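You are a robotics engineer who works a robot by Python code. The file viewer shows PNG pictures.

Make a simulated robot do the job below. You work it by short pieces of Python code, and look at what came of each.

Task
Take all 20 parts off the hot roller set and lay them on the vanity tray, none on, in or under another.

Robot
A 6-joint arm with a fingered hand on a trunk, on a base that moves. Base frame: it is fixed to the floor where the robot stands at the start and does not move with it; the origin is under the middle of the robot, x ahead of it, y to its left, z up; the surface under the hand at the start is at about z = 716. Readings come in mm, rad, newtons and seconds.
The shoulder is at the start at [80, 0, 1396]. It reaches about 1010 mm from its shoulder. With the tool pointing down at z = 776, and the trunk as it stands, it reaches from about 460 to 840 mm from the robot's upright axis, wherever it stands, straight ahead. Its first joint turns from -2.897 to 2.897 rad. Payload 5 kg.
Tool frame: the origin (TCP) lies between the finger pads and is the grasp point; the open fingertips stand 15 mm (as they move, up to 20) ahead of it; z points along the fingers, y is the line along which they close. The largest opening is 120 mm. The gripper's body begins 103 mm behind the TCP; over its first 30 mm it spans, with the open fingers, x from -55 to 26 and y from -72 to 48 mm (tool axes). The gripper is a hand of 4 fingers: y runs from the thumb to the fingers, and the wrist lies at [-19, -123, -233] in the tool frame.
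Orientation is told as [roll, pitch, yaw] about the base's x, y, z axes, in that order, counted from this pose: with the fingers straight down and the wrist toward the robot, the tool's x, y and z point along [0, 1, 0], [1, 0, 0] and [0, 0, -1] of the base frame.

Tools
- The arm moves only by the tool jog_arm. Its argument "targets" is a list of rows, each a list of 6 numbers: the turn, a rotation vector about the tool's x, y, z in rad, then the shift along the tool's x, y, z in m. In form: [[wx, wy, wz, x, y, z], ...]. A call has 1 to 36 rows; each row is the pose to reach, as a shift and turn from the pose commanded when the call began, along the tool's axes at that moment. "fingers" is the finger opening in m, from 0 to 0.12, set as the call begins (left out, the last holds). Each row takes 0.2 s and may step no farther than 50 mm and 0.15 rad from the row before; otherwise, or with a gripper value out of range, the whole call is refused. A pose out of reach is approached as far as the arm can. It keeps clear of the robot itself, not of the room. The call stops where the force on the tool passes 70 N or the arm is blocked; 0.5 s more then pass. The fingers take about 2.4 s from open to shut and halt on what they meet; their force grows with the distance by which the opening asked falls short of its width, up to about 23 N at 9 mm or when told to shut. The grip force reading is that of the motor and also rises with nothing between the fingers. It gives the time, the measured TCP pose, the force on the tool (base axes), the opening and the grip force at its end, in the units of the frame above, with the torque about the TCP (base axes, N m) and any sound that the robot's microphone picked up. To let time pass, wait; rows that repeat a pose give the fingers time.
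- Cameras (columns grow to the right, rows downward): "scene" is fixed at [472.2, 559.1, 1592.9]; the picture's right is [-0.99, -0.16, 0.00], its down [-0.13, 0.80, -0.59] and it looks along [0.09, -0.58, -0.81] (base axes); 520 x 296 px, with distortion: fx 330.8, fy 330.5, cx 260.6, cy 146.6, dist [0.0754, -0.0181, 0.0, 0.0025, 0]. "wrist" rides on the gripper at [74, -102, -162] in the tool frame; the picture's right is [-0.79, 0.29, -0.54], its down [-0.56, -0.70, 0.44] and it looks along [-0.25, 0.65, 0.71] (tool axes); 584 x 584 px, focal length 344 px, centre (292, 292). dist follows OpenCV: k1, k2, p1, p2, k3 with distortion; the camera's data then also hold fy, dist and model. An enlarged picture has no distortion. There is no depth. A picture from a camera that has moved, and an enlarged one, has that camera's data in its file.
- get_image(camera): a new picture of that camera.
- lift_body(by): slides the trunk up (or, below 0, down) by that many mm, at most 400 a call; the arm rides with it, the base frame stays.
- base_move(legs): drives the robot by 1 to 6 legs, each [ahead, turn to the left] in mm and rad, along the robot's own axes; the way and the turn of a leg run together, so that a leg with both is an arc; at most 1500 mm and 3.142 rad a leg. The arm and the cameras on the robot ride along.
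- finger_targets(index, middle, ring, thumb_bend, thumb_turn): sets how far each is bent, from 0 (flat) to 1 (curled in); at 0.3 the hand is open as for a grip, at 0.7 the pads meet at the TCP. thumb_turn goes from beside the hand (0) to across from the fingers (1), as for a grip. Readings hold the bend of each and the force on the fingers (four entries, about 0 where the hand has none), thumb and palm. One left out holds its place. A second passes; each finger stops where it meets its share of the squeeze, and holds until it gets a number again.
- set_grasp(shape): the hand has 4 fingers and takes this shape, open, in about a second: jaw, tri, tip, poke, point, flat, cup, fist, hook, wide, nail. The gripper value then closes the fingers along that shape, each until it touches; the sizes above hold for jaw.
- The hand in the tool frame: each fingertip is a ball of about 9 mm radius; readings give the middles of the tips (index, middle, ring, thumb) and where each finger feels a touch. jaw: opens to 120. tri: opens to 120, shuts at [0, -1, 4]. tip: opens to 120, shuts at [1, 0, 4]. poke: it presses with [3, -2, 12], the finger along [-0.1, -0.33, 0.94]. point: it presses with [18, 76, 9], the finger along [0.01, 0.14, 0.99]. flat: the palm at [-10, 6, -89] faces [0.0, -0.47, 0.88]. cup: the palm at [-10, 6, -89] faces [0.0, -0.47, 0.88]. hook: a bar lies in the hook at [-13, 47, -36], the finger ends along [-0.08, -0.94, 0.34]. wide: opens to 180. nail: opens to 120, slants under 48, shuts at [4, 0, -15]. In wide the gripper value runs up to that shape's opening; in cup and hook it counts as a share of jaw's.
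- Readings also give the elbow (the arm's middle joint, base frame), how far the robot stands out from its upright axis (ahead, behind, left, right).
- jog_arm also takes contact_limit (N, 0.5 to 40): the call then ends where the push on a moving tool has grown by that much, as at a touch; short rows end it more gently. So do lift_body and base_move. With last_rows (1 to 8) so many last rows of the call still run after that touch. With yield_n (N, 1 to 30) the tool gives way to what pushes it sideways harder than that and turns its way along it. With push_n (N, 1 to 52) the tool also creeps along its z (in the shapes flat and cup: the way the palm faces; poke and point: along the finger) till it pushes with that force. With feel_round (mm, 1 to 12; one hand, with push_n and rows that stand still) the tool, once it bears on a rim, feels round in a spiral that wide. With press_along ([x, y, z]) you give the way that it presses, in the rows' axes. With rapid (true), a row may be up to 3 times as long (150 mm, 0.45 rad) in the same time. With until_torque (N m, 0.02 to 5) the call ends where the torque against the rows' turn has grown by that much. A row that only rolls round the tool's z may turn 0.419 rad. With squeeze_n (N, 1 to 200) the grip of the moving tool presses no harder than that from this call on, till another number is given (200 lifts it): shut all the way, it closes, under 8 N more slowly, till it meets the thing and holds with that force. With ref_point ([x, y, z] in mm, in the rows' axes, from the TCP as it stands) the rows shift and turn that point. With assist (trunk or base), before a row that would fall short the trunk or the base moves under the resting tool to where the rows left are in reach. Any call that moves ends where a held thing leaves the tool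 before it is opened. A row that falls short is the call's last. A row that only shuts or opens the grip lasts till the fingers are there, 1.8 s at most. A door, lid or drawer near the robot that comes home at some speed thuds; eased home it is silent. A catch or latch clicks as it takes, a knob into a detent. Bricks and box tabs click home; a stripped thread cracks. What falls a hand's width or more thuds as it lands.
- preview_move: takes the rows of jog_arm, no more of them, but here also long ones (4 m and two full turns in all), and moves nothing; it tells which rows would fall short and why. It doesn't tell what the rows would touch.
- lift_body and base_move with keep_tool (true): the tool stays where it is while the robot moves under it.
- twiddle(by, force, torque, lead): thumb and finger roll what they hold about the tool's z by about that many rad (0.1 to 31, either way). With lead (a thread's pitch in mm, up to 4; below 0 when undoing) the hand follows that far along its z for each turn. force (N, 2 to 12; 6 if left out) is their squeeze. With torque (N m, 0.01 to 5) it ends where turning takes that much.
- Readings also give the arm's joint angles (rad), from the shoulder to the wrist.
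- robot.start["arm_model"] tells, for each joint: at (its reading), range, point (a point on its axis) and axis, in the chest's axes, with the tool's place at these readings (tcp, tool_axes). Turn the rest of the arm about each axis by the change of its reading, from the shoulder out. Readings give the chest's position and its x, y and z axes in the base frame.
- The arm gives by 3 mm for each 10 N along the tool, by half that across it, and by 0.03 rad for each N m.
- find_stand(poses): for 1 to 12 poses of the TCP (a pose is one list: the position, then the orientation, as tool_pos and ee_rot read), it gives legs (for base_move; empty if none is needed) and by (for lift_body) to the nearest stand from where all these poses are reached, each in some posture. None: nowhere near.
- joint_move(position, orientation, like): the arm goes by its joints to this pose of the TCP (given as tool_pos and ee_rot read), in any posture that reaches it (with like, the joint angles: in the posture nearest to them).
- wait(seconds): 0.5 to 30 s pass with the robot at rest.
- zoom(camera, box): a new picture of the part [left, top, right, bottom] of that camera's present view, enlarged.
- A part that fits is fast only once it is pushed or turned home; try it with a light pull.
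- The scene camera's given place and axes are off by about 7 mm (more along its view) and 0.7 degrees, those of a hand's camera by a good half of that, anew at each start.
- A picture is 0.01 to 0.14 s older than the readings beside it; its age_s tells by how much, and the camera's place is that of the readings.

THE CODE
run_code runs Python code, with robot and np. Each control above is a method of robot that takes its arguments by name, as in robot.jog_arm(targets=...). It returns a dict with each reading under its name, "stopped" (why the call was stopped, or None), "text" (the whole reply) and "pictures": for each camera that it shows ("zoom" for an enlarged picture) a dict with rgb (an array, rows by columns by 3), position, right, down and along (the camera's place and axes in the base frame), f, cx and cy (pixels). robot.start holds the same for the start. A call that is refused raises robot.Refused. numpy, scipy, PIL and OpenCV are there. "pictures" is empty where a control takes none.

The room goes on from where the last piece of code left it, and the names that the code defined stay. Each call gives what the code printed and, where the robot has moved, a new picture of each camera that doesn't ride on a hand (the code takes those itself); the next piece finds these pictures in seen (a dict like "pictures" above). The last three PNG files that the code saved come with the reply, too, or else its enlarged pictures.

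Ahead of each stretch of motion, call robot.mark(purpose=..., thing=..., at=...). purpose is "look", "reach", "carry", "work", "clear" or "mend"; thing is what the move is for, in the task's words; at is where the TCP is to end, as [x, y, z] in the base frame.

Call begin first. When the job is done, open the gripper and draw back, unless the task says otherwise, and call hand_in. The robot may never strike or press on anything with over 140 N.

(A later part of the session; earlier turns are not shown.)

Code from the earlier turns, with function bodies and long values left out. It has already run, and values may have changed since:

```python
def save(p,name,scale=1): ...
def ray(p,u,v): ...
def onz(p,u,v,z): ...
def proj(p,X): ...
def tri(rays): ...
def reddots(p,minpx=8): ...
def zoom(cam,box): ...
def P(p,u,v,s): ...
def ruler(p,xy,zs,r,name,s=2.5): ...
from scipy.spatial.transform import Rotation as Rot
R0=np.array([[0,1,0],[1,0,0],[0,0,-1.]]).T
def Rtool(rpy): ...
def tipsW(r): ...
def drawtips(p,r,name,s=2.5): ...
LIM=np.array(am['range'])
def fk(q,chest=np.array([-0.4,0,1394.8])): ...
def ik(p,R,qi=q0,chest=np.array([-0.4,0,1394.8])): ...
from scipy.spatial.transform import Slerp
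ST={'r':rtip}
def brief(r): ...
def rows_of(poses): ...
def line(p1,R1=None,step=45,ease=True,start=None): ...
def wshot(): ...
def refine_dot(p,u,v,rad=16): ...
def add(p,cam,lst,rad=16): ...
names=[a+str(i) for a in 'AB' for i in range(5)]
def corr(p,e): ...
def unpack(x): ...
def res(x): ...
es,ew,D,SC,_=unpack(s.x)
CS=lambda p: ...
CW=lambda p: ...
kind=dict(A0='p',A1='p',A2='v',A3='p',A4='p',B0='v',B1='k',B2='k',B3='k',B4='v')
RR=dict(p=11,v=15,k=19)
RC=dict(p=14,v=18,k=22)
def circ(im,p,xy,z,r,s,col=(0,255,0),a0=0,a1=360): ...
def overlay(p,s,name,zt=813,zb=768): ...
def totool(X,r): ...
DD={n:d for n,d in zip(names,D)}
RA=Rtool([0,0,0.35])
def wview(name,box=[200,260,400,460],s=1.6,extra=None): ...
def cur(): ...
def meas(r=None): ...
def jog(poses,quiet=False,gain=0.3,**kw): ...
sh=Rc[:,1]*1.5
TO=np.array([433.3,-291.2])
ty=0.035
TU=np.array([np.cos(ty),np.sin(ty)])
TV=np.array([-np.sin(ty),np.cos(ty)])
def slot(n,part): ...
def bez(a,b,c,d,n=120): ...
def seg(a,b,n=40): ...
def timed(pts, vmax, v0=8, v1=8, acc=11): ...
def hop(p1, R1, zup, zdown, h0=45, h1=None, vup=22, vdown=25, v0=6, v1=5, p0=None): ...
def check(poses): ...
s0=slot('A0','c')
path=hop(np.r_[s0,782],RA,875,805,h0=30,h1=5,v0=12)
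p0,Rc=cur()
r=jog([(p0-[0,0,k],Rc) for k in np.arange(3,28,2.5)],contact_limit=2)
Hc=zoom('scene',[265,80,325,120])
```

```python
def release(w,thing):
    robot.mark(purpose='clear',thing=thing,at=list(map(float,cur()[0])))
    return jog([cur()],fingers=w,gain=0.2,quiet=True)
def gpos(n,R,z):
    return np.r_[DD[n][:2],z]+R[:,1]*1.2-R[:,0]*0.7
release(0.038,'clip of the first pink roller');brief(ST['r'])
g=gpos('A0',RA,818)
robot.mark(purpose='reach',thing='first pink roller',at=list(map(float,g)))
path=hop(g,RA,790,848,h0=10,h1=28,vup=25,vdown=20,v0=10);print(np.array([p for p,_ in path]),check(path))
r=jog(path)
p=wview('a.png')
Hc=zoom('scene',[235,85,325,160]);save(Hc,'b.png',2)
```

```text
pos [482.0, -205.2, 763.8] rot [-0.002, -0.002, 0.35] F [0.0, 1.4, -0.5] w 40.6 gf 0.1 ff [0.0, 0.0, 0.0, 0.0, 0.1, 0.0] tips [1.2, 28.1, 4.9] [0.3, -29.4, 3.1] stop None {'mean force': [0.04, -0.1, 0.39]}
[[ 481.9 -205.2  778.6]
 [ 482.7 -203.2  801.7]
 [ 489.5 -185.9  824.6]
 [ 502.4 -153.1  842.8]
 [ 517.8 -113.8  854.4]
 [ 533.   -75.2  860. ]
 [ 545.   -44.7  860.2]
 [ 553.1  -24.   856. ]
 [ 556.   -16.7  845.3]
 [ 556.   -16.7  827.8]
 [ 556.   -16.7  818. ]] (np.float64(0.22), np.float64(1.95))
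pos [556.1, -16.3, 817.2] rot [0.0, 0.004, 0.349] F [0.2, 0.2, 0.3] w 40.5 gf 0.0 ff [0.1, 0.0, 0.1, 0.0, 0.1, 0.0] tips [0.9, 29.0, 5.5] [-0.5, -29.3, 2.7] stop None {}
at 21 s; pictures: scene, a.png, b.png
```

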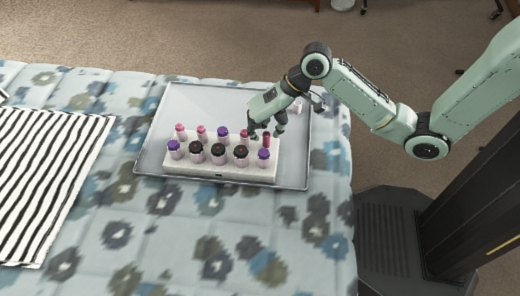

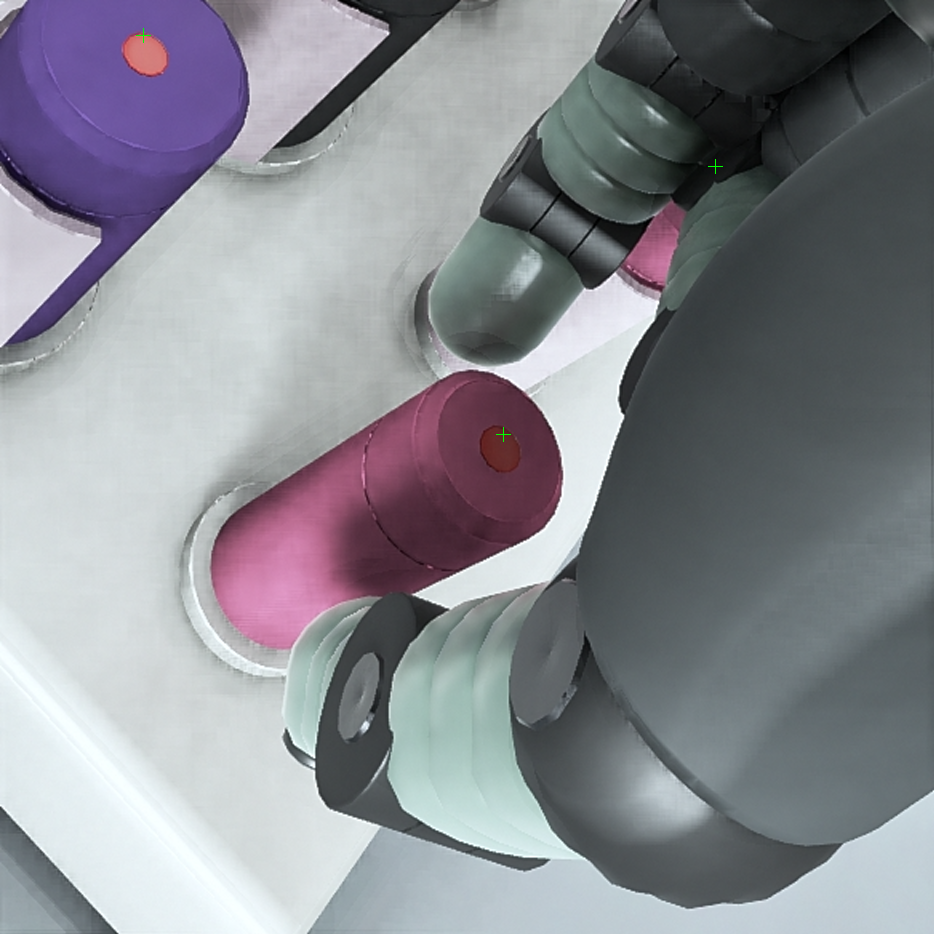

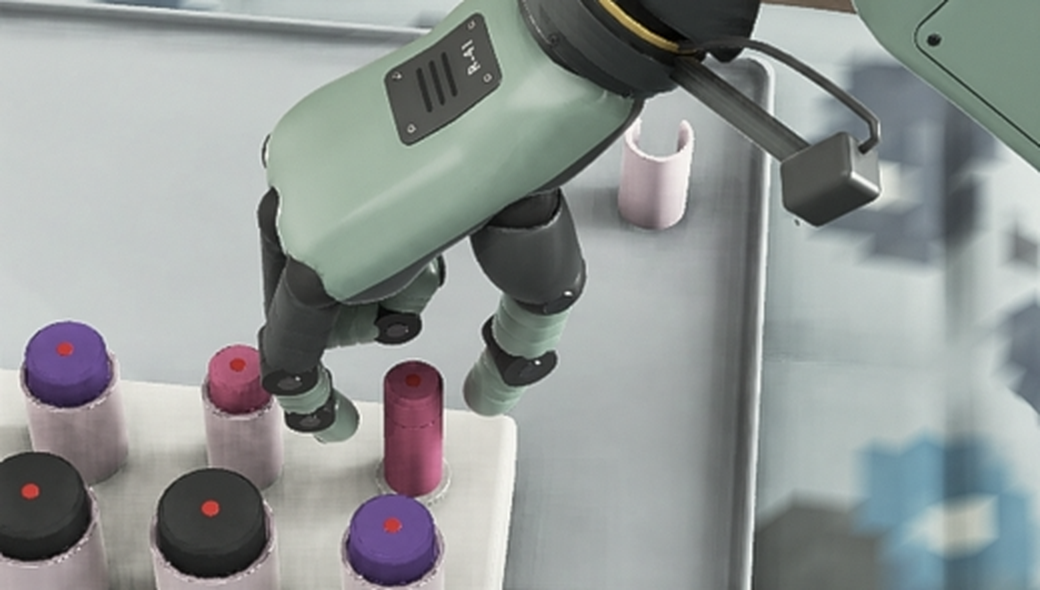

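```python
def pinch(quiet=False,sq=8):
    return jog([cur()],fingers=0.0,squeeze_n=sq,gain=0,quiet=quiet)
def recentre(r):
    p0,Rc=cur();f=r['finger forces'];d=np.clip((f[0]-f[4])*0.45,-2,2)
    return p0+Rc[:,1]*d
r=pinch();zg=r['tool_pos'][2]
s0=slot('A0','r')
robot.mark(purpose='carry',thing='first pink roller',at=[s0[0],s0[1],770])
p0=recentre(r)
r=jog([(p0+[0,0,k],RA) for k in (3,12,28,46,60,66)])
p=wview('a.png',box=[130,260,400,500])
Hc=zoom('scene',[240,95,300,150]);save(Hc,'b.png',2)
```

```text
pos [556.0, -16.5, 817.5] rot [-0.001, 0.001, 0.346] F [0.1, 0.3, 0.3] w 18.6 gf 6.1 ff [4.7, 0.0, 0.1, 0.0, 5.2, 0.0] tips [2.6, 18.1, 5.3] [-0.3, -18.8, 2.7] stop None {'mean force': [0.07, 0.11, -0.08], 'touch': [[0.6, 10.2, 4.7], None, None, [-0.1, -10.8, 3.7]]}
pos [556.3, -15.2, 884.3] rot [-0.002, -0.002, 0.347] F [-0.2, -0.2, -0.3] w 16.7 gf 8.0 ff [7.3, 0.0, 0.0, 0.1, 7.4, 0.0] tips [1.3, 17.1, 4.9] [0.6, -18.2, 3.0] stop None {'touch': [[0.5, 11.0, 5.6], None, None, [-0.4, -11.2, 4.0]]}
at 25 s; pictures: scene, a.png, b.png
```

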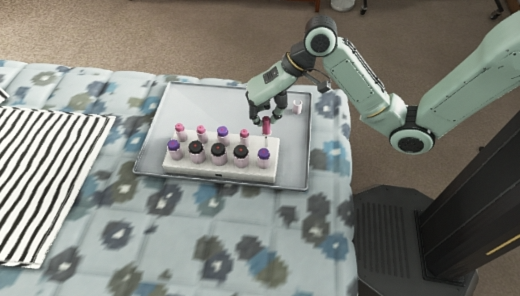

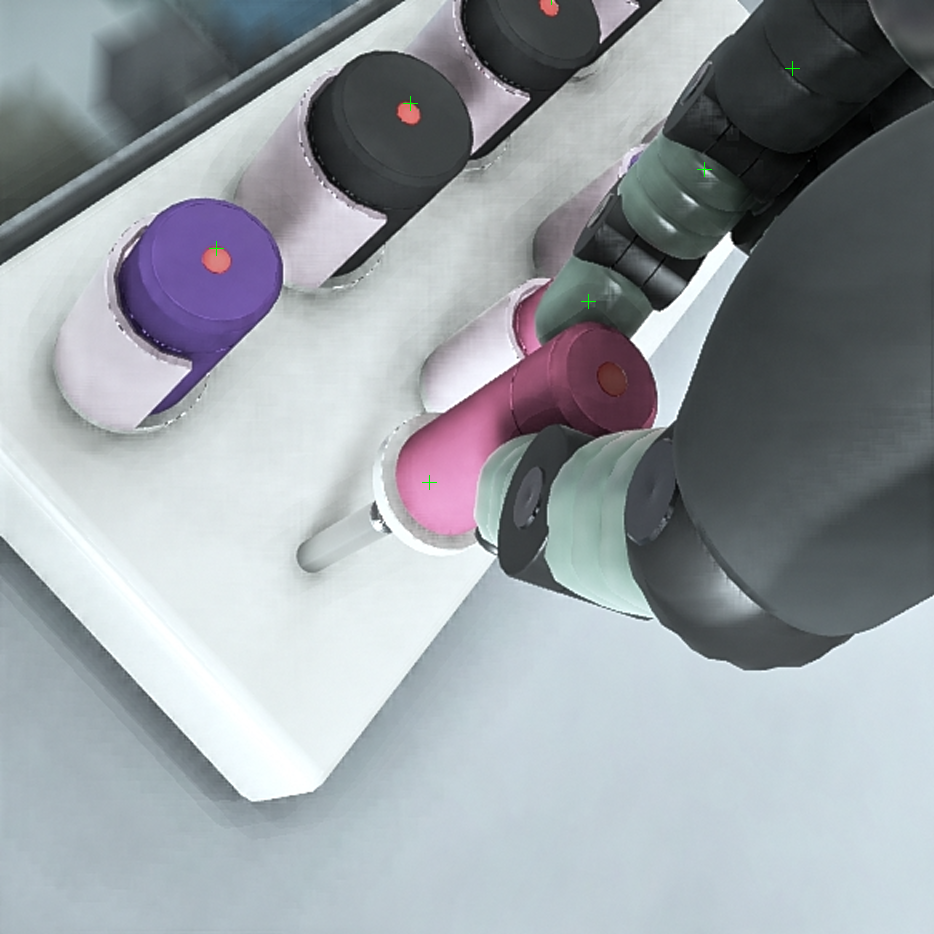

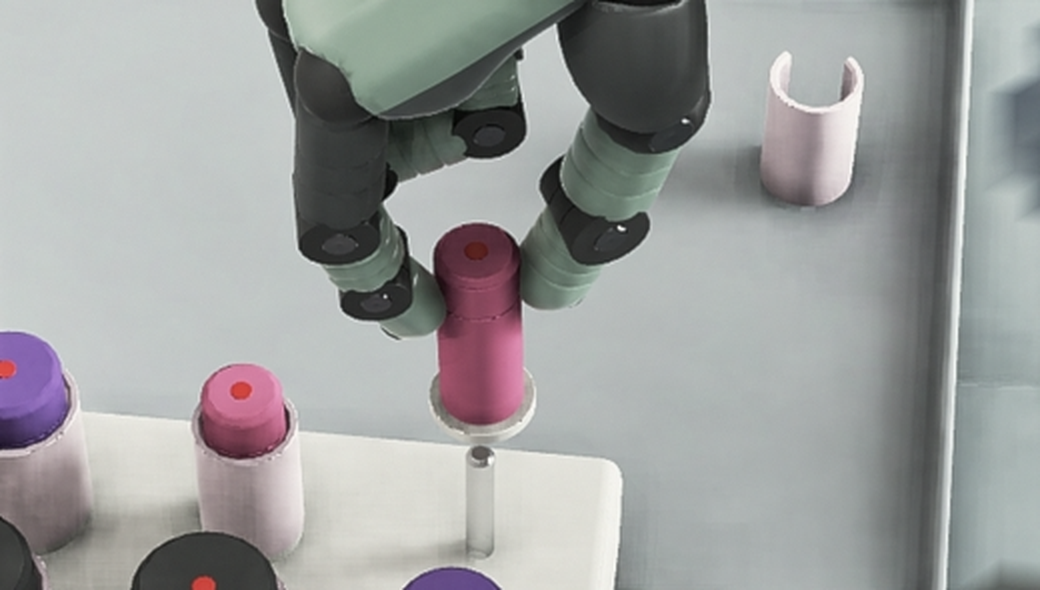

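```python
o,d=ray(CS(Hc),*P(0,481,455,2));t=((DD['A0'][:2]-o[:2])@d[:2])/(d[:2]@d[:2]);print('post top',o+d*t)
o,d=ray(CS(Hc),*P(0,481,548,2));t=((DD['A0'][:2]-o[:2])@d[:2])/(d[:2]@d[:2]);print('post foot',o+d*t)
def slot(n,part):
    i=int(n[1]);v={('A','r'):37,('A','c'):84,('B','c'):136,('B','r'):191}[(n[0],part)]
    return TO+TU*(50+76*i)+TV*v
FLOOR=723.0
state={n:2 for n in names};state['A0']=0   # 2 = clip+roller, 1 = roller, 0 = post only
placed={('A0','c'):np.array([481,-205.5])}
def obstacles(skip=None):
    ob=[]
    for n in names:
        if n==skip: continue
        k=kind[n];xy=DD[n][:2]
        if state[n]>=1: ob.append((n+'r',xy,RR[k],829));ob.append((n+'f',xy,RC[k]+1,771))
        if state[n]==2: ob.append((n+'c',xy,RC[k],814))
        if state[n]==0: ob.append((n+'p',xy,4,811))
    for (n,part),xy in placed.items():
        k=kind[n]
        if part=='c': ob.append((n+'C',xy,RC[k],FLOOR+43))
        else: ob.append((n+'R',xy,RR[k],FLOOR+61));ob.append((n+'F',xy,RC[k]+1,FLOOR+3))
    return ob
def dense(poses):
    ps=[cur()]+list(poses);out=[]
    for (a,Ra),(b,Rb) in zip(ps[:-1],ps[1:]):
        for t in np.linspace(0,1,8,endpoint=False): out.append((a+(b-a)*t,Ra if t<.5 else Rb))
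    return out+[ps[-1]]
SETC=D[:,:2].mean(0)
def clearance(poses,w,held=None,skip=None):
    h=w/2+9.5
    sp=[([0,h,4.5],9),([0,h+5,-4],9.5),([0,h+10.5,-13],11),([1,h+13,-26],11),([2,h+16,-42],12),([0,-h,3],9.5),([0,-h-6,-10],10.5),([0,-h-12.5,-23],12),([0,-h-16,-43],13),([-12,3,-39],11),([-12,18,-39],11),([-12,33,-39],12),([-34,0,-45],11),([-34,30,-45],12)]
    best=(99,None);bh=(99,None);ob=obstacles(skip)
    for p,R in dense(poses):
        for c,rad in sp:
            X=p+R@np.array(c,float)
            for nm,xy,ro,zt in ob:
                dd=np.hypot(max(0,np.hypot(*(X[:2]-xy))-ro),max(0,X[2]-zt))-rad
                if dd<best[0]:best=(round(dd,1),nm,round(p[2]))
            e=X[:2]-SETC;dd=np.linalg.norm([max(0,abs(e@TU)-167),max(0,abs(e@TV)-72),max(0,X[2]-768)])-rad
            if dd<best[0]:best=(round(dd,1),'set',round(p[2]))
        if held:
            rh,off=held
            for nm,xy,ro,zt in ob:
                dd=np.hypot(max(0,np.hypot(*(p[:2]-xy))-ro-rh),max(0,p[2]-off-zt))
                if dd<bh[0]:bh=(round(dd,1),nm,round(p[2]))
    return best,bh
s0=slot('A0','r');zp=zg-768+FLOOR
path=hop(np.r_[s0,zp+7],RA,860,822,h0=5,h1=5,v0=10);print(np.array([p for p,_ in path]),check(path),clearance(path,22,(15,49.5),'A0'))
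r=jog(path)
def touchdown(maxd=11,quiet=False):
    p0,Rc=cur()
    return jog([(p0-[0,0,k],Rc) for k in np.arange(2.5,maxd+.1,2.5)],contact_limit=2,quiet=quiet)
r=touchdown(12.5)
p=wview('a.png',box=[160,260,400,500])
Hc=zoom('scene',[265,75,325,120]);save(Hc,'b.png',2)
```

```text
post top [554.2 -16.6 810.1]
post foot [554.1 -16.6 766.7]
[[ 551.8  -29.6  885.6]
 [ 544.6  -52.4  885.8]
 [ 534.6  -84.4  884.6]
 [ 522.1 -124.3  881.2]
 [ 509.4 -165.   875. ]
 [ 497.  -204.6  864.8]
 [ 487.4 -235.3  850. ]
 [ 482.4 -251.1  830.6]
 [ 482.  -252.5  808.2]
 [ 482.  -252.5  789. ]
 [ 482.  -252.5  779.5]] (np.float64(0.14), np.float64(1.85)) ((np.float64(23.1), 'A0C', 780), (np.float64(17.5), 'A0C', 817))
pos [480.7, -252.3, 777.9] rot [0.002, -0.001, 0.349] F [0.3, -0.4, -0.2] w 15.5 gf 8.0 ff [7.2, 0.1, 0.1, 0.0, 7.4, 0.0] tips [1.3, 17.1, 4.9] [1.1, -18.0, 4.4] stop None {'touch': [[0.6, 11.4, 4.6], None, None, [-0.2, -10.9, 3.8]]}
pos [480.6, -251.9, 774.0] rot [0.0, -0.001, 0.347] F [1.3, -0.6, 0.8] w 15.6 gf 8.3 ff [7.4, 0.0, 0.0, 0.1, 7.3, 0.0] tips [1.3, 17.1, 4.9] [1.1, -18.0, 4.4] stop stopped in row 4: the force on the tool changed by as much as was asked; the commanded pose now lies on the row's line, as far along as the tool got {'touch': [[1.3, 10.8, 5.6], None, None, [-0.1, -11.1, 3.9]]}
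at 29 s; pictures: scene, a.png, b.png
```

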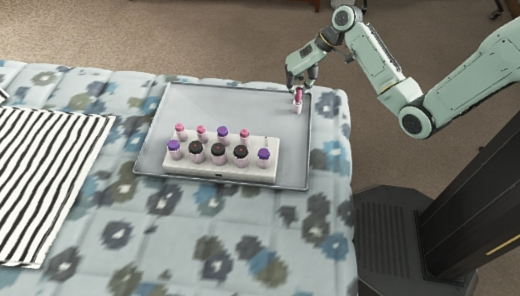

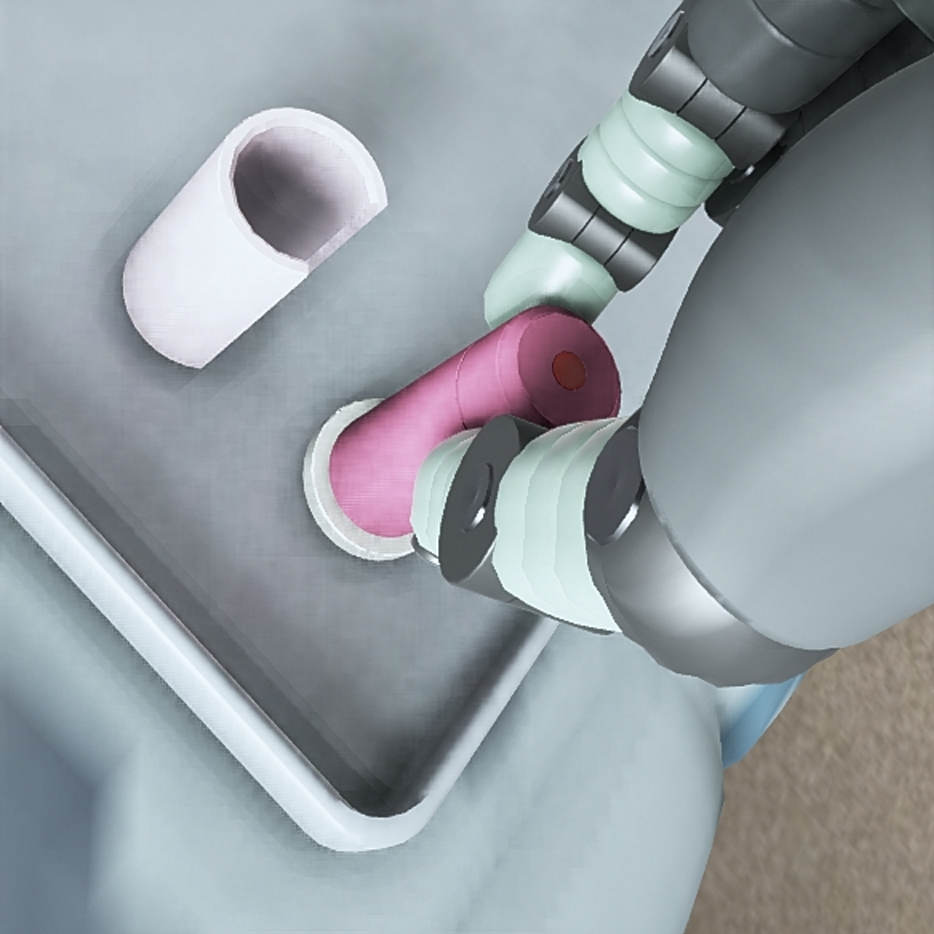

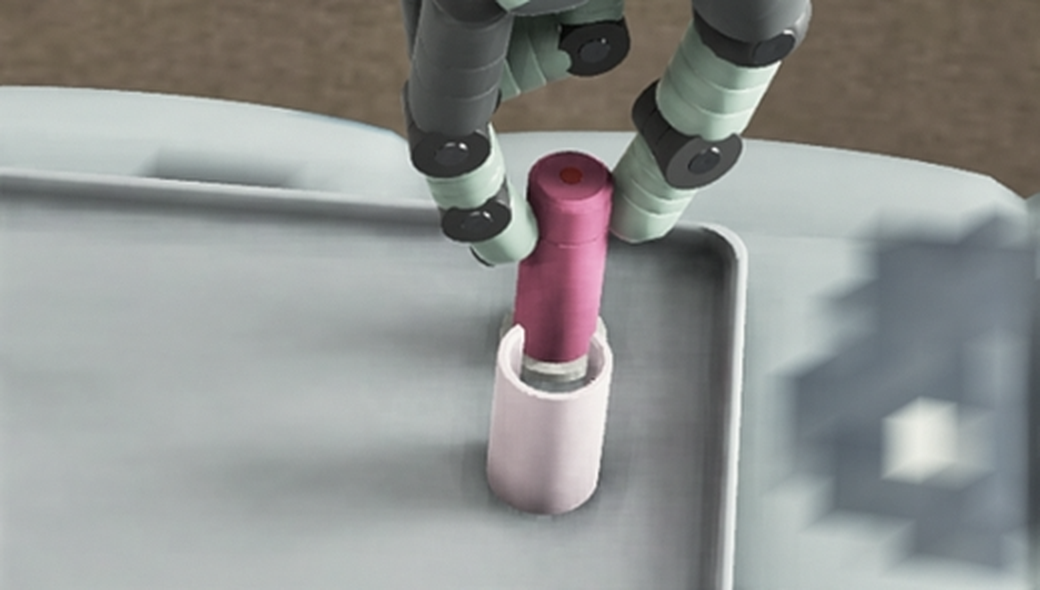

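```python
COL=dict(p='pink',v='purple',k='black')
def label(n,part): return (f"clip of {COL[kind[n]]} roller {n}" if part=='c' else f"{COL[kind[n]]} roller {n}")
def opening(n,part): return (2*(RC if part=='c' else RR)[kind[n]]+(10 if part=='c' else 14))/1000
HELD={'x':('A0','r')}
def plan_reach(n,part,yaw,w):
    R=Rtool([0,0,yaw]);g=gpos(n,R,811 if part=='c' else 817.5)
    up=cur()[0][2]+(20 if HELD['x'][1]=='c' else 29)
    for h0,h1 in [(10,28),(20,35),(30,42),(45,50)]:
        path=hop(g,R,up,849,h0=h0,h1=h1,vup=25,vdown=20,v0=10)
        far=[q for q in path if np.linalg.norm(q[0][:2]-g[:2])>1.5]
        c=clearance(far,w*1000+2,None,None)[0] if False else clearance_mid(path,w*1000+2,g)
        if c>=7:break
    return g,path,c
def clearance_mid(path,w,g):
    p0=cur()[0];sub=[q for q in dense(path) if np.linalg.norm(q[0][:2]-g[:2])>3 and np.linalg.norm(q[0][:2]-p0[:2])>3]
    old=ST['cmd'];ST['cmd']=sub[0]
    try: return clearance(sub[::4],w)[0][0]
    finally: ST['cmd']=old
def reach(n,part,yaw,w=None,go=True):
    hn,hp=HELD['x'];w=w or opening(n,part)
    placed[(hn,hp)]=meas()[0][:2]-cur()[1][:2,1]*1.2+cur()[1][:2,0]*0.7
    wr=max(w,opening(hn,hp))
    g,path,c=plan_reach(n,part,yaw,wr)
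    old=ST['cmd'];ST['cmd']=(np.r_[g[:2],849],path[-1][1]);cl=clearance([path[-1]],w*1000+2,None,n)[0];ST['cmd']=old
    ck=check(path);print('reach',n,part,'rows',len(path),'mid',c,'end',cl,'joints',ck,'w',wr,w)
    if not go: return
    assert c>4 and cl[0]>1.5 and ck[0]>0.03
    release(wr,label(hn,hp))
    robot.mark(purpose='reach',thing=label(n,part),at=list(map(float,g)))
    kw={} if wr==w else dict(fingers=w)
    r=jog(path,**kw)
    assert not r['stopped'] and np.linalg.norm(meas()[0]-g)<4,'off'
    return r
def take(n,part,yaw1=None):
    r=pinch();k=kind[n];W=2*(RC if part=='c' else RR)[k]
    assert abs(r['gripper_width']-(W-4))<4.5 and min(r['finger forces'][0],r['finger forces'][4])>1.5,'grip'
    zg=0.5*(r['tool_pos'][2]+cur()[0][2]);state[n]-=1;HELD['x']=(n,part)
    off=zg-(771 if part=='c' else 767.5);zp=zg-(47.5 if part=='c' else 43.5)
    s0=slot(n,part);R=cur()[1] if yaw1 is None else Rtool([0,0,yaw1]);R=Rtool([0,0,Rot.from_matrix(R@R0.T).as_euler('xyz')[2]])
    zup=(829 if part=='c' else 811)+off+7
    for h0,h1,zd in [(22,5,zp+28),(25,10,zp+48),(30,20,zp+60),(35,30,zp+70)]:
        path=hop(np.r_[s0,zp+6],R,zup,zd,h0=h0,h1=h1,v0=5,p0=recentre(r))
        cl=clearance(path,W,(RC[k]+1,off),n)
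        if cl[1][0]>=6:break
    ck=check(path);print('carry',n,part,'rows',len(path),cl,'joints',ck)
    assert cl[1][0]>3.5 and cl[0][0]>1.5 and ck[0]>0.03
    robot.mark(purpose='carry',thing=label(n,part),at=[float(s0[0]),float(s0[1]),float(zp)])
    r=jog(path)
    assert not r['stopped'] and abs(r['gripper_width']-(W-5))<4.5,'lost'
    r=touchdown(12.5)
    print('touch dz',round(r['tool_pos'][2]-zp,1))
    return r
def look():
    wview('a.png',box=[100,200,420,520]);H=zoom('scene',[140,70,320,185]);save(H,'b.png',2.2);return H
reach('A1','c',0.42);take('A1','c');look();
```

```text
reach A1 c rows 13 mid 16.6 end (np.float64(3.6), 'A2r', 816) joints (np.float64(0.2), np.float64(1.86)) w 0.038 0.038
pos [619.4, -15.2, 809.3] rot [0.001, 0.004, 0.418] F [-0.2, 0.9, 0.0] w 34.9 gf 0.0 ff [0.0, 0.1, 0.0, 0.1, 0.0, 0.0] tips [-0.5, 28.3, 5.4] [-0.2, -29.4, 4.2] stop None {}
pos [619.4, -15.1, 809.5] rot [-0.001, 0.002, 0.418] F [0.1, 1.0, 0.1] w 22.8 gf 8.1 ff [8.7, 0.0, 0.0, 0.0, 7.8, 0.0] tips [1.3, 19.8, 5.2] [-0.5, -22.4, 3.3] stop None {'mean force': [0.44, 0.2, 0.08], 'touch': [[0.8, 13.7, 4.6], None, None, [0.1, -15.3, 3.2]]}
carry A1 c rows 13 ((np.float64(7.3), 'A2c', 810), (np.float64(26.2), 'B1f', 810)) joints (np.float64(0.23), np.float64(1.73))
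pos [557.5, -203.5, 768.7] rot [0.001, 0.004, 0.418] F [0.2, -0.6, 0.7] w 20.3 gf 8.3 ff [8.1, 0.0, 0.0, 0.1, 7.9, 0.1] tips [1.3, 19.8, 5.2] [1.5, -22.6, 3.1] stop None {'touch': [[-0.4, 13.3, 5.5], None, None, [-0.3, -14.5, 4.1]]}
pos [557.1, -203.4, 761.5] rot [-0.001, 0.004, 0.418] F [0.5, 0.7, 1.5] w 20.3 gf 7.9 ff [8.2, 0.0, 0.0, 0.0, 8.1, 0.0] tips [1.3, 19.8, 5.2] [1.5, -22.6, 3.1] stop stopped in row 4: the force on the tool changed by as much as was asked; the commanded pose now lies on the row's line, as far along as the tool got {'touch': [[-0.3, 12.9, 5.4], None, None, [-0.6, -15.3, 3.8]]}
touch dz -1.0
at 39 s; pictures: scene, a.png, b.png
```

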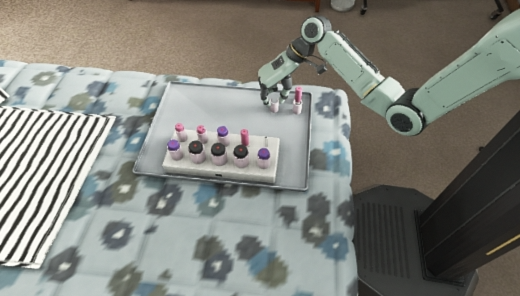

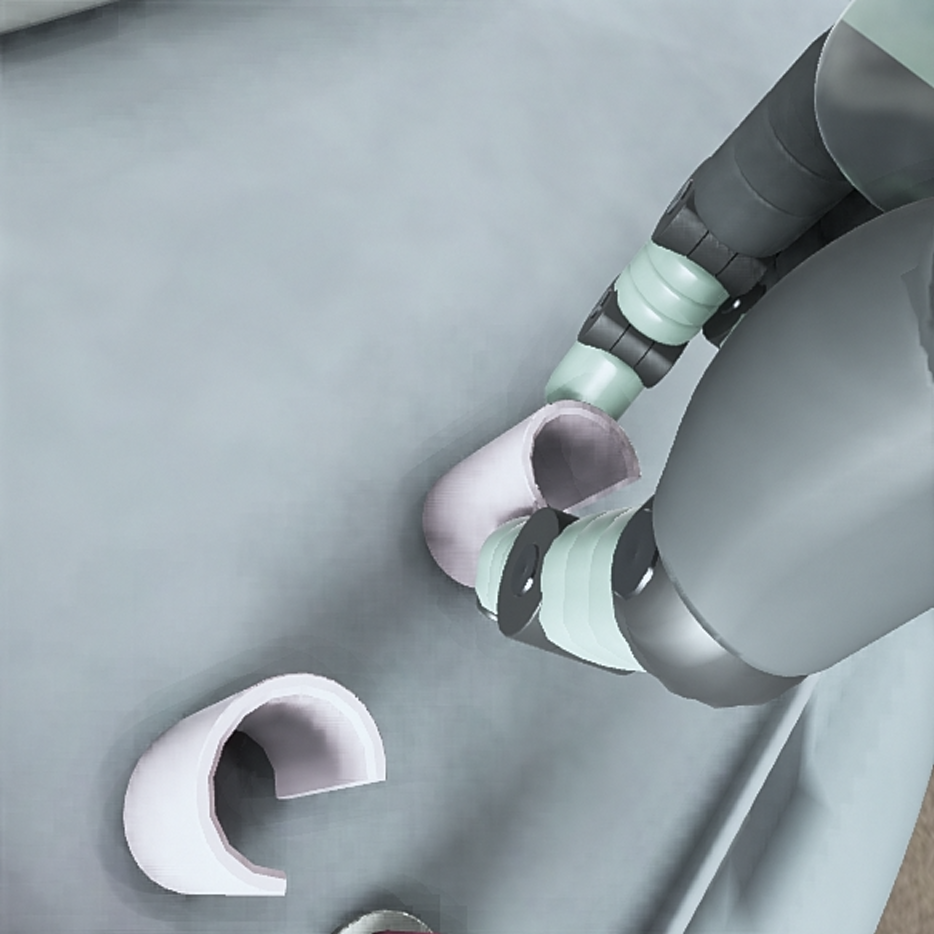

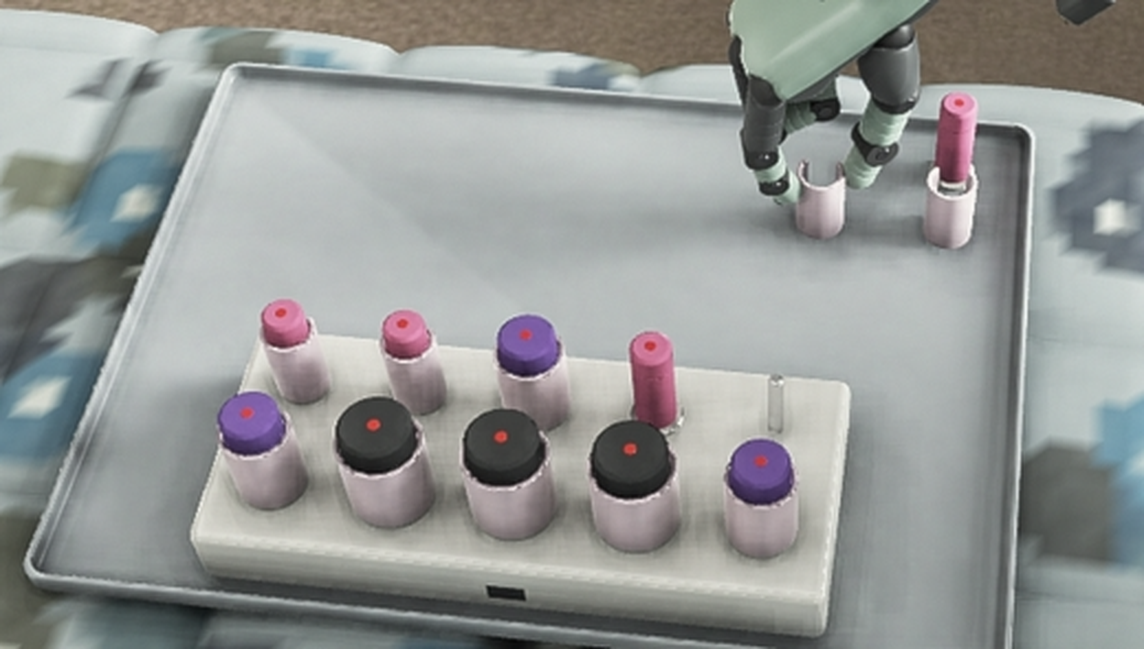

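```python
def gripw(r):
    t=r.get('touch')
    if not t or t[0] is None or t[3] is None: return -1
    return t[0][1]-t[3][1]
def take(n,part,yaw1=None):
    r=pinch();k=kind[n];W=2*(RC if part=='c' else RR)[k]
    assert abs(gripw(r)-W)<4 and min(r['finger forces'][0],r['finger forces'][4])>1.5,'grip'
    return carry(n,part,yaw1)
def carry(n,part,yaw1=None):
    r=ST['r'];k=kind[n];W=2*(RC if part=='c' else RR)[k]
    zg=0.5*(r['tool_pos'][2]+cur()[0][2])
    off=zg-(771 if part=='c' else 767.5);zp=zg-(47.8 if part=='c' else 43.8)
    s0=slot(n,part);R=cur()[1] if yaw1 is None else Rtool([0,0,yaw1]);R=Rtool([0,0,Rot.from_matrix(R@R0.T).as_euler('xyz')[2]])
    zup=(829 if part=='c' else 811)+off+7
    for h0,h1,zd in [(22,5,zp+28),(25,10,zp+48),(30,20,zp+60),(35,30,zp+70)]:
        path=hop(np.r_[s0,zp+6],R,zup,zd,h0=h0,h1=h1,v0=5,p0=recentre(r))
        cl=clearance(path,W,(RC[k]+1,off),n)
        if cl[1][0]>=7:break
    ck=check(path);print('carry',n,part,'rows',len(path),cl,'joints',ck)
    assert cl[1][0]>3.5 and cl[0][0]>1.5 and ck[0]>0.03
    state[n]-=1;HELD['x']=(n,part)
    robot.mark(purpose='carry',thing=label(n,part),at=[float(s0[0]),float(s0[1]),float(zp)])
    r=jog(path)
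    assert not r['stopped'] and abs(gripw(r)-W)<4,'lost'
    r=touchdown(12.5)
    dz=r['tool_pos'][2]-zp;print('touch dz',round(dz,1))
    assert r['stopped'] and abs(dz)<3.5,'touchdown'
    return r
def brief(r):
    t=r.get('touch');print('  pos',r['tool_pos'],'rot',r['ee_rot'],'F',r['contact_force'],'ff',r['finger forces'],'touch',t and [t[0],t[3]],'stop',r['stopped'] and r['stopped'][:60],{k:v for k,v in r.items() if 'sound' in k or 'hear' in k})
reach('A1','r',0.42);take('A1','r')
reach('A2','c',0.42);take('A2','c')
reach('A2','r',0.42);take('A2','r');look();
```

```text
reach A1 r rows 11 mid 16.2 end (np.float64(4.3), 'A2r', 818) joints (np.float64(0.28), np.float64(1.74)) w 0.038 0.036
  pos [617.4, -14.2, 818.5] rot [0.001, -0.001, 0.425] F [-0.1, 0.0, 0.1] ff [0.0, 0.0, 0.1, 0.0, 0.1, 0.1] touch None stop None {}
  pos [617.7, -14.0, 818.5] rot [0.001, -0.001, 0.425] F [1.9, 1.0, 0.2] ff [4.2, 0.1, 0.0, 0.0, 2.5, 0.1] touch [[1.2, 10.9, 4.4], [0.1, -11.1, 3.8]] stop None {}
carry A1 r rows 13 ((np.float64(10.7), 'A2r', 818), (np.float64(10.4), 'A1C', 821)) joints (np.float64(0.23), np.float64(1.65))
  pos [557.6, -251.4, 780.6] rot [0.003, -0.001, 0.425] F [0.8, 0.6, -0.5] ff [6.2, 0.0, 0.0, 0.1, 6.2, 0.0] touch [[1.1, 10.1, 6.0], [-0.4, -10.9, 3.8]] stop None {}
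  pos [558.4, -249.8, 777.2] rot [0.001, -0.001, 0.425] F [-0.4, -0.1, 0.0] ff [6.3, 0.0, 0.0, 0.0, 6.4, 0.1] touch [[0.9, 10.2, 6.4], [-0.5, -10.5, 4.6]] stop stopped in row 4: the force on the tool changed by as much a {}
touch dz 2.9
reach A2 c rows 13 mid 16.7 end (np.float64(5.4), 'A3r', 811) joints (np.float64(0.28), np.float64(1.65)) w 0.046 0.046
  pos [685.1, -11.1, 809.8] rot [0.001, 0.0, 0.425] F [0.7, 0.2, -0.2] ff [0.0, 0.0, 0.1, 0.0, 0.0, 0.0] touch None stop None {}
  pos [685.1, -11.2, 810.2] rot [0.001, -0.001, 0.425] F [0.4, -0.1, 0.0] ff [7.9, 0.1, 0.0, 0.0, 8.0, 0.0] touch [[0.4, 17.2, 5.4], [-0.1, -18.6, 4.6]] stop None {}
carry A2 c rows 13 ((np.float64(8.4), 'A3c', 811), (np.float64(21.7), 'B2f', 811)) joints (np.float64(0.33), np.float64(1.5))
  pos [631.9, -201.1, 766.3] rot [-0.004, -0.003, 0.418] F [0.5, 0.2, 0.9] ff [7.9, 0.0, 0.0, 0.0, 7.8, 0.0] touch [[0.6, 17.0, 5.3], [0.5, -19.6, 3.7]] stop None {}
  pos [632.2, -200.3, 763.0] rot [-0.005, -0.003, 0.418] F [0.6, -0.7, 1.3] ff [8.3, 0.1, 0.0, 0.0, 7.9, 0.0] touch [[0.8, 16.8, 5.0], [0.3, -18.6, 4.0]] stop stopped in row 4: the force on the tool changed by as much a {}
touch dz 0.4
reach A2 r rows 11 mid 16.3 end (np.float64(6.0), 'A3r', 818) joints (np.float64(0.38), np.float64(1.53)) w 0.046 0.044
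  pos [683.9, -12.8, 815.7] rot [0.004, 0.004, 0.428] F [1.0, 0.7, -0.1] ff [0.0, 0.0, 0.0, 0.0, 0.0, 0.0] touch None stop None {}
  pos [684.1, -12.8, 815.9] rot [0.003, 0.003, 0.425] F [0.4, -0.2, 0.4] ff [4.6, 0.0, 0.0, 0.0, 4.4, 0.1] touch [[1.4, 14.0, 5.5], [0.4, -15.6, 3.0]] stop None {}
carry A2 r rows 14 ((np.float64(11.0), 'A3r', 817), (np.float64(9.6), 'A2C', 815)) joints (np.float64(0.32), np.float64(1.42))
  pos [631.2, -246.6, 778.0] rot [0.006, 0.003, 0.428] F [1.1, 0.9, 0.0] ff [7.2, 0.0, 0.0, 0.0, 7.2, 0.1] touch [[0.0, 14.4, 4.7], [0.0, -15.6, 2.5]] stop None {}
  pos [633.7, -246.6, 774.2] rot [0.005, 0.002, 0.426] F [0.2, 0.1, -0.4] ff [7.4, 0.1, 0.1, 0.0, 7.4, 0.0] touch [[1.3, 14.0, 4.5], [1.2, -16.0, 3.4]] stop stopped in row 4: the force on the tool changed by as much a {}
touch dz 1.6
at 70 s; pictures: scene, a.png, b.png
```

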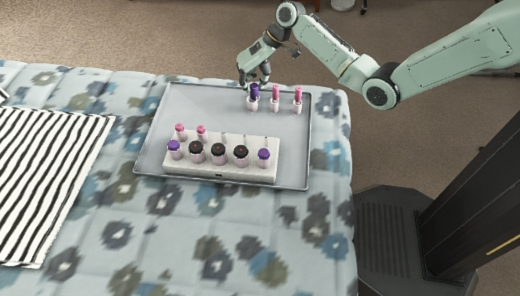

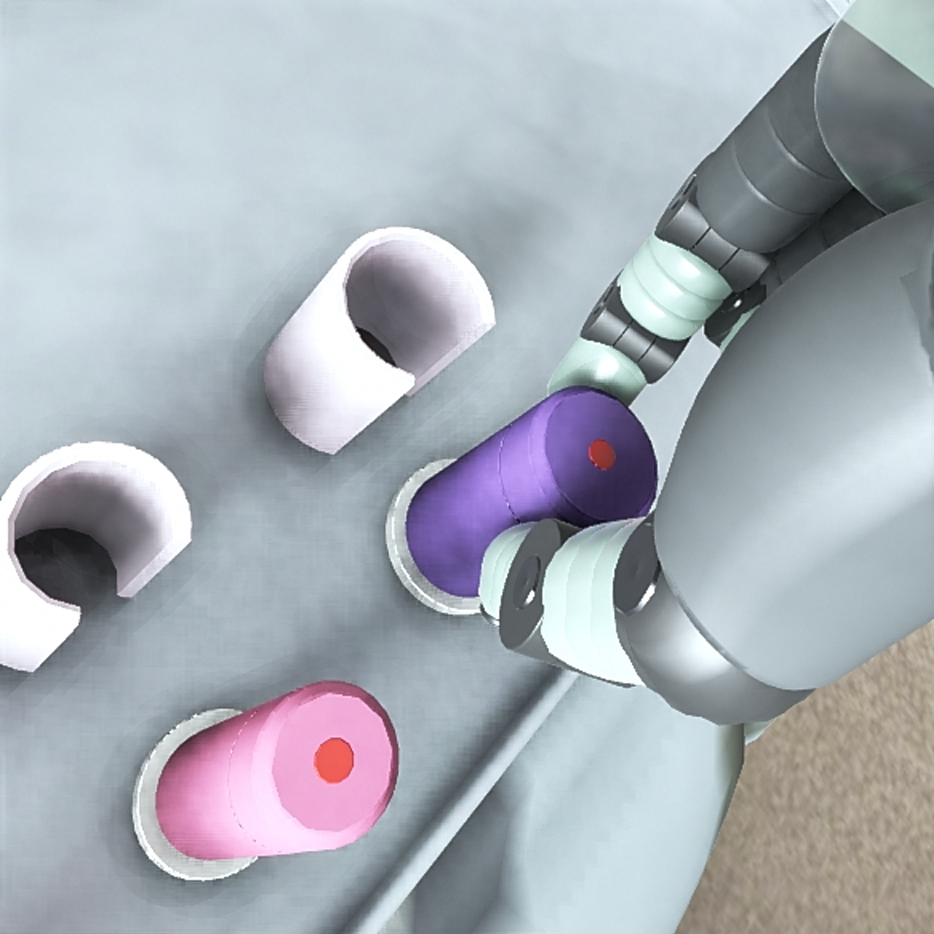

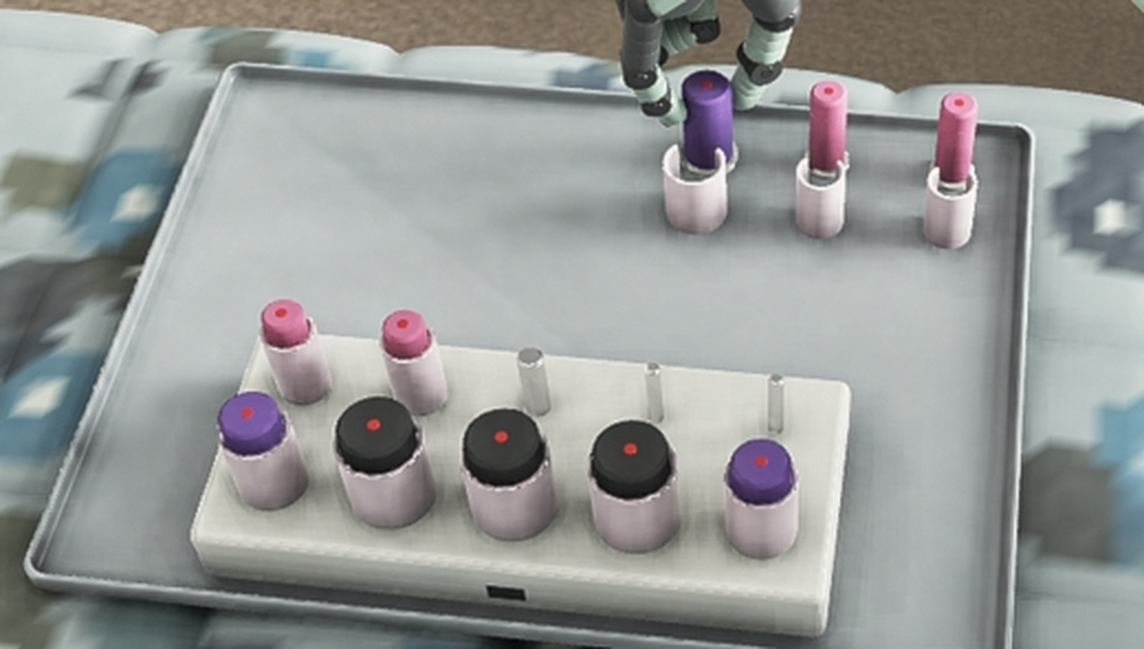

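```python
def obstacles(skip=None):
    ob=[]
    for n in names:
        if n==skip: continue
        k=kind[n];xy=DD[n][:2]
        if state[n]>=1: ob.append((n+'r',xy,RR[k],829));ob.append((n+'f',xy,RC[k]+1,771))
        if state[n]==2: ob.append((n+'c',xy,RC[k],814))
        if state[n]==0: ob.append((n+'p',xy,RR[k]-7,811))
    for (n,part),xy in placed.items():
        k=kind[n]
        if part=='c': ob.append((n+'C',xy,RC[k],FLOOR+43))
        else: ob.append((n+'R',xy,RR[k],FLOOR+62));ob.append((n+'F',xy,RC[k]+1,FLOOR+4))
    return ob
reach('A3','c',0.35);take('A3','c')
reach('A3','r',0.35);take('A3','r')
reach('A4','c',0.2);take('A4','c')
reach('A4','r',0.2);take('A4','r');look();
```

```text
reach A3 c rows 13 mid 18.6 end (np.float64(5.4), 'A4r', 816) joints (np.float64(0.39), np.float64(1.42)) w 0.044 0.038
  pos [747.0, -11.8, 808.3] rot [-0.003, -0.005, 0.349] F [0.0, 0.1, -0.5] ff [0.0, 0.0, 0.0, 0.1, 0.0, 0.1] touch None stop None {}
  pos [746.9, -11.8, 808.6] rot [-0.003, -0.005, 0.349] F [0.1, -0.7, 0.6] ff [6.1, 0.0, 0.0, 0.0, 6.1, 0.0] touch [[1.2, 15.4, 4.9], [-0.5, -14.1, 4.0]] stop None {}
carry A3 c rows 13 ((np.float64(9.4), 'A4c', 810), (np.float64(26.6), 'B3f', 810)) joints (np.float64(0.46), np.float64(1.25))
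  pos [706.5, -198.3, 766.2] rot [-0.001, 0.003, 0.349] F [0.3, -0.5, -0.4] ff [7.2, 0.0, 0.1, 0.1, 7.3, 0.1] touch [[2.2, 14.7, 5.1], [1.0, -13.6, 4.6]] stop None {}
  pos [708.5, -198.8, 762.1] rot [-0.003, 0.001, 0.349] F [0.2, -0.3, -0.3] ff [7.6, 0.1, 0.0, 0.1, 7.5, 0.0] touch [[1.9, 14.9, 4.5], [1.1, -13.9, 3.7]] stop stopped in row 4: the force on the tool changed by as much a {}
touch dz 0.5
reach A3 r rows 11 mid 19.3 end (np.float64(6.2), 'A4r', 818) joints (np.float64(0.5), np.float64(1.27)) w 0.038 0.036
  pos [748.3, -10.4, 817.7] rot [-0.003, 0.003, 0.349] F [-0.2, -0.4, 0.5] ff [0.0, 0.0, 0.0, 0.0, 0.0, 0.0] touch None stop None {}
  pos [748.4, -10.5, 817.9] rot [-0.003, 0.001, 0.349] F [1.0, 0.1, -0.5] ff [6.9, 0.0, 0.0, 0.0, 6.3, 0.0] touch [[0.3, 9.7, 4.4], [0.1, -12.1, 3.9]] stop None {}
carry A3 r rows 13 ((np.float64(12.4), 'A4r', 818), (np.float64(9.9), 'A3C', 820)) joints (np.float64(0.47), np.float64(1.16))
  pos [709.9, -242.7, 779.8] rot [-0.001, 0.001, 0.349] F [0.1, 0.2, -0.8] ff [6.4, 0.0, 0.0, 0.1, 6.5, 0.0] touch [[0.6, 10.2, 4.6], [-0.3, -10.9, 4.1]] stop None {}
  pos [709.6, -244.5, 773.8] rot [-0.003, 0.001, 0.349] F [1.1, 0.0, 0.1] ff [6.7, 0.0, 0.1, 0.0, 7.0, 0.0] touch [[0.5, 10.2, 4.6], [0.4, -11.7, 3.2]] stop stopped in row 5: the force on the tool changed by as much a {}
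touch dz -0.1
reach A4 c rows 13 mid 18.0 end (np.float64(18.2), 'A3p', 811) joints (np.float64(0.55), np.float64(1.16)) w 0.038 0.038
  pos [812.3, -7.1, 813.1] rot [0.006, -0.001, 0.197] F [-0.1, 0.1, -0.6] ff [0.0, 0.0, 0.0, 0.0, 0.0, 0.1] touch None stop None {}
  pos [811.9, -7.1, 813.2] rot [0.006, -0.001, 0.197] F [-0.7, -1.0, 0.6] ff [7.2, 0.1, 0.0, 0.1, 8.0, 0.0] touch [[1.1, 14.5, 5.1], [0.3, -14.6, 2.5]] stop None {}
carry A4 c rows 13 ((np.float64(23.5), 'A3p', 812), (np.float64(29.9), 'B4f', 812)) joints (np.float64(0.61), np.float64(0.96))
  pos [782.4, -194.8, 770.8] rot [0.002, 0.0, 0.199] F [0.0, -0.4, -0.5] ff [7.1, 0.1, 0.1, 0.0, 7.2, 0.0] touch [[0.5, 13.9, 4.8], [0.1, -13.7, 3.7]] stop None {}
  pos [782.8, -193.6, 765.1] rot [0.0, -0.001, 0.199] F [1.1, 0.0, 0.8] ff [7.5, 0.1, 0.0, 0.0, 7.4, 0.1] touch [[0.7, 14.8, 5.0], [0.4, -13.8, 4.3]] stop stopped in row 4: the force on the tool changed by as much a {}
touch dz 0.5
reach A4 r rows 11 mid 19.9 end (np.float64(21.9), 'A3p', 818) joints (np.float64(0.67), np.float64(0.99)) w 0.038 0.036
  pos [811.1, -9.8, 819.3] rot [0.0, 0.0, 0.199] F [0.1, 0.5, -0.5] ff [0.0, 0.0, 0.0, 0.0, 0.1, 0.0] touch None stop None {}
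  pos [811.5, -9.8, 819.1] rot [0.0, 0.0, 0.199] F [2.0, 0.8, 0.3] ff [8.8, 0.0, 0.0, 0.1, 7.1, 0.0] touch [[2.0, 10.2, 4.9], [1.7, -11.8, 3.1]] stop None {}
carry A4 r rows 13 ((np.float64(27.2), 'A3R', 781), (np.float64(12.2), 'A4C', 824)) joints (np.float64(0.63), np.float64(0.85))
  pos [786.6, -242.3, 779.4] rot [0.002, 0.0, 0.199] F [-1.0, 0.5, -0.4] ff [8.0, 0.0, 0.0, 0.1, 8.0, 0.1] touch [[2.0, 8.9, 5.0], [1.1, -11.3, 4.6]] stop None {}
  pos [786.4, -242.3, 775.8] rot [0.0, 0.0, 0.199] F [-0.6, 0.5, 0.4] ff [8.3, 0.1, 0.0, 0.0, 8.3, 0.0] touch [[1.8, 10.2, 4.9], [1.2, -12.0, 4.5]] stop stopped in row 4: the force on the tool changed by as much a {}
touch dz 1.0
at 112 s; pictures: scene, a.png, b.png
```

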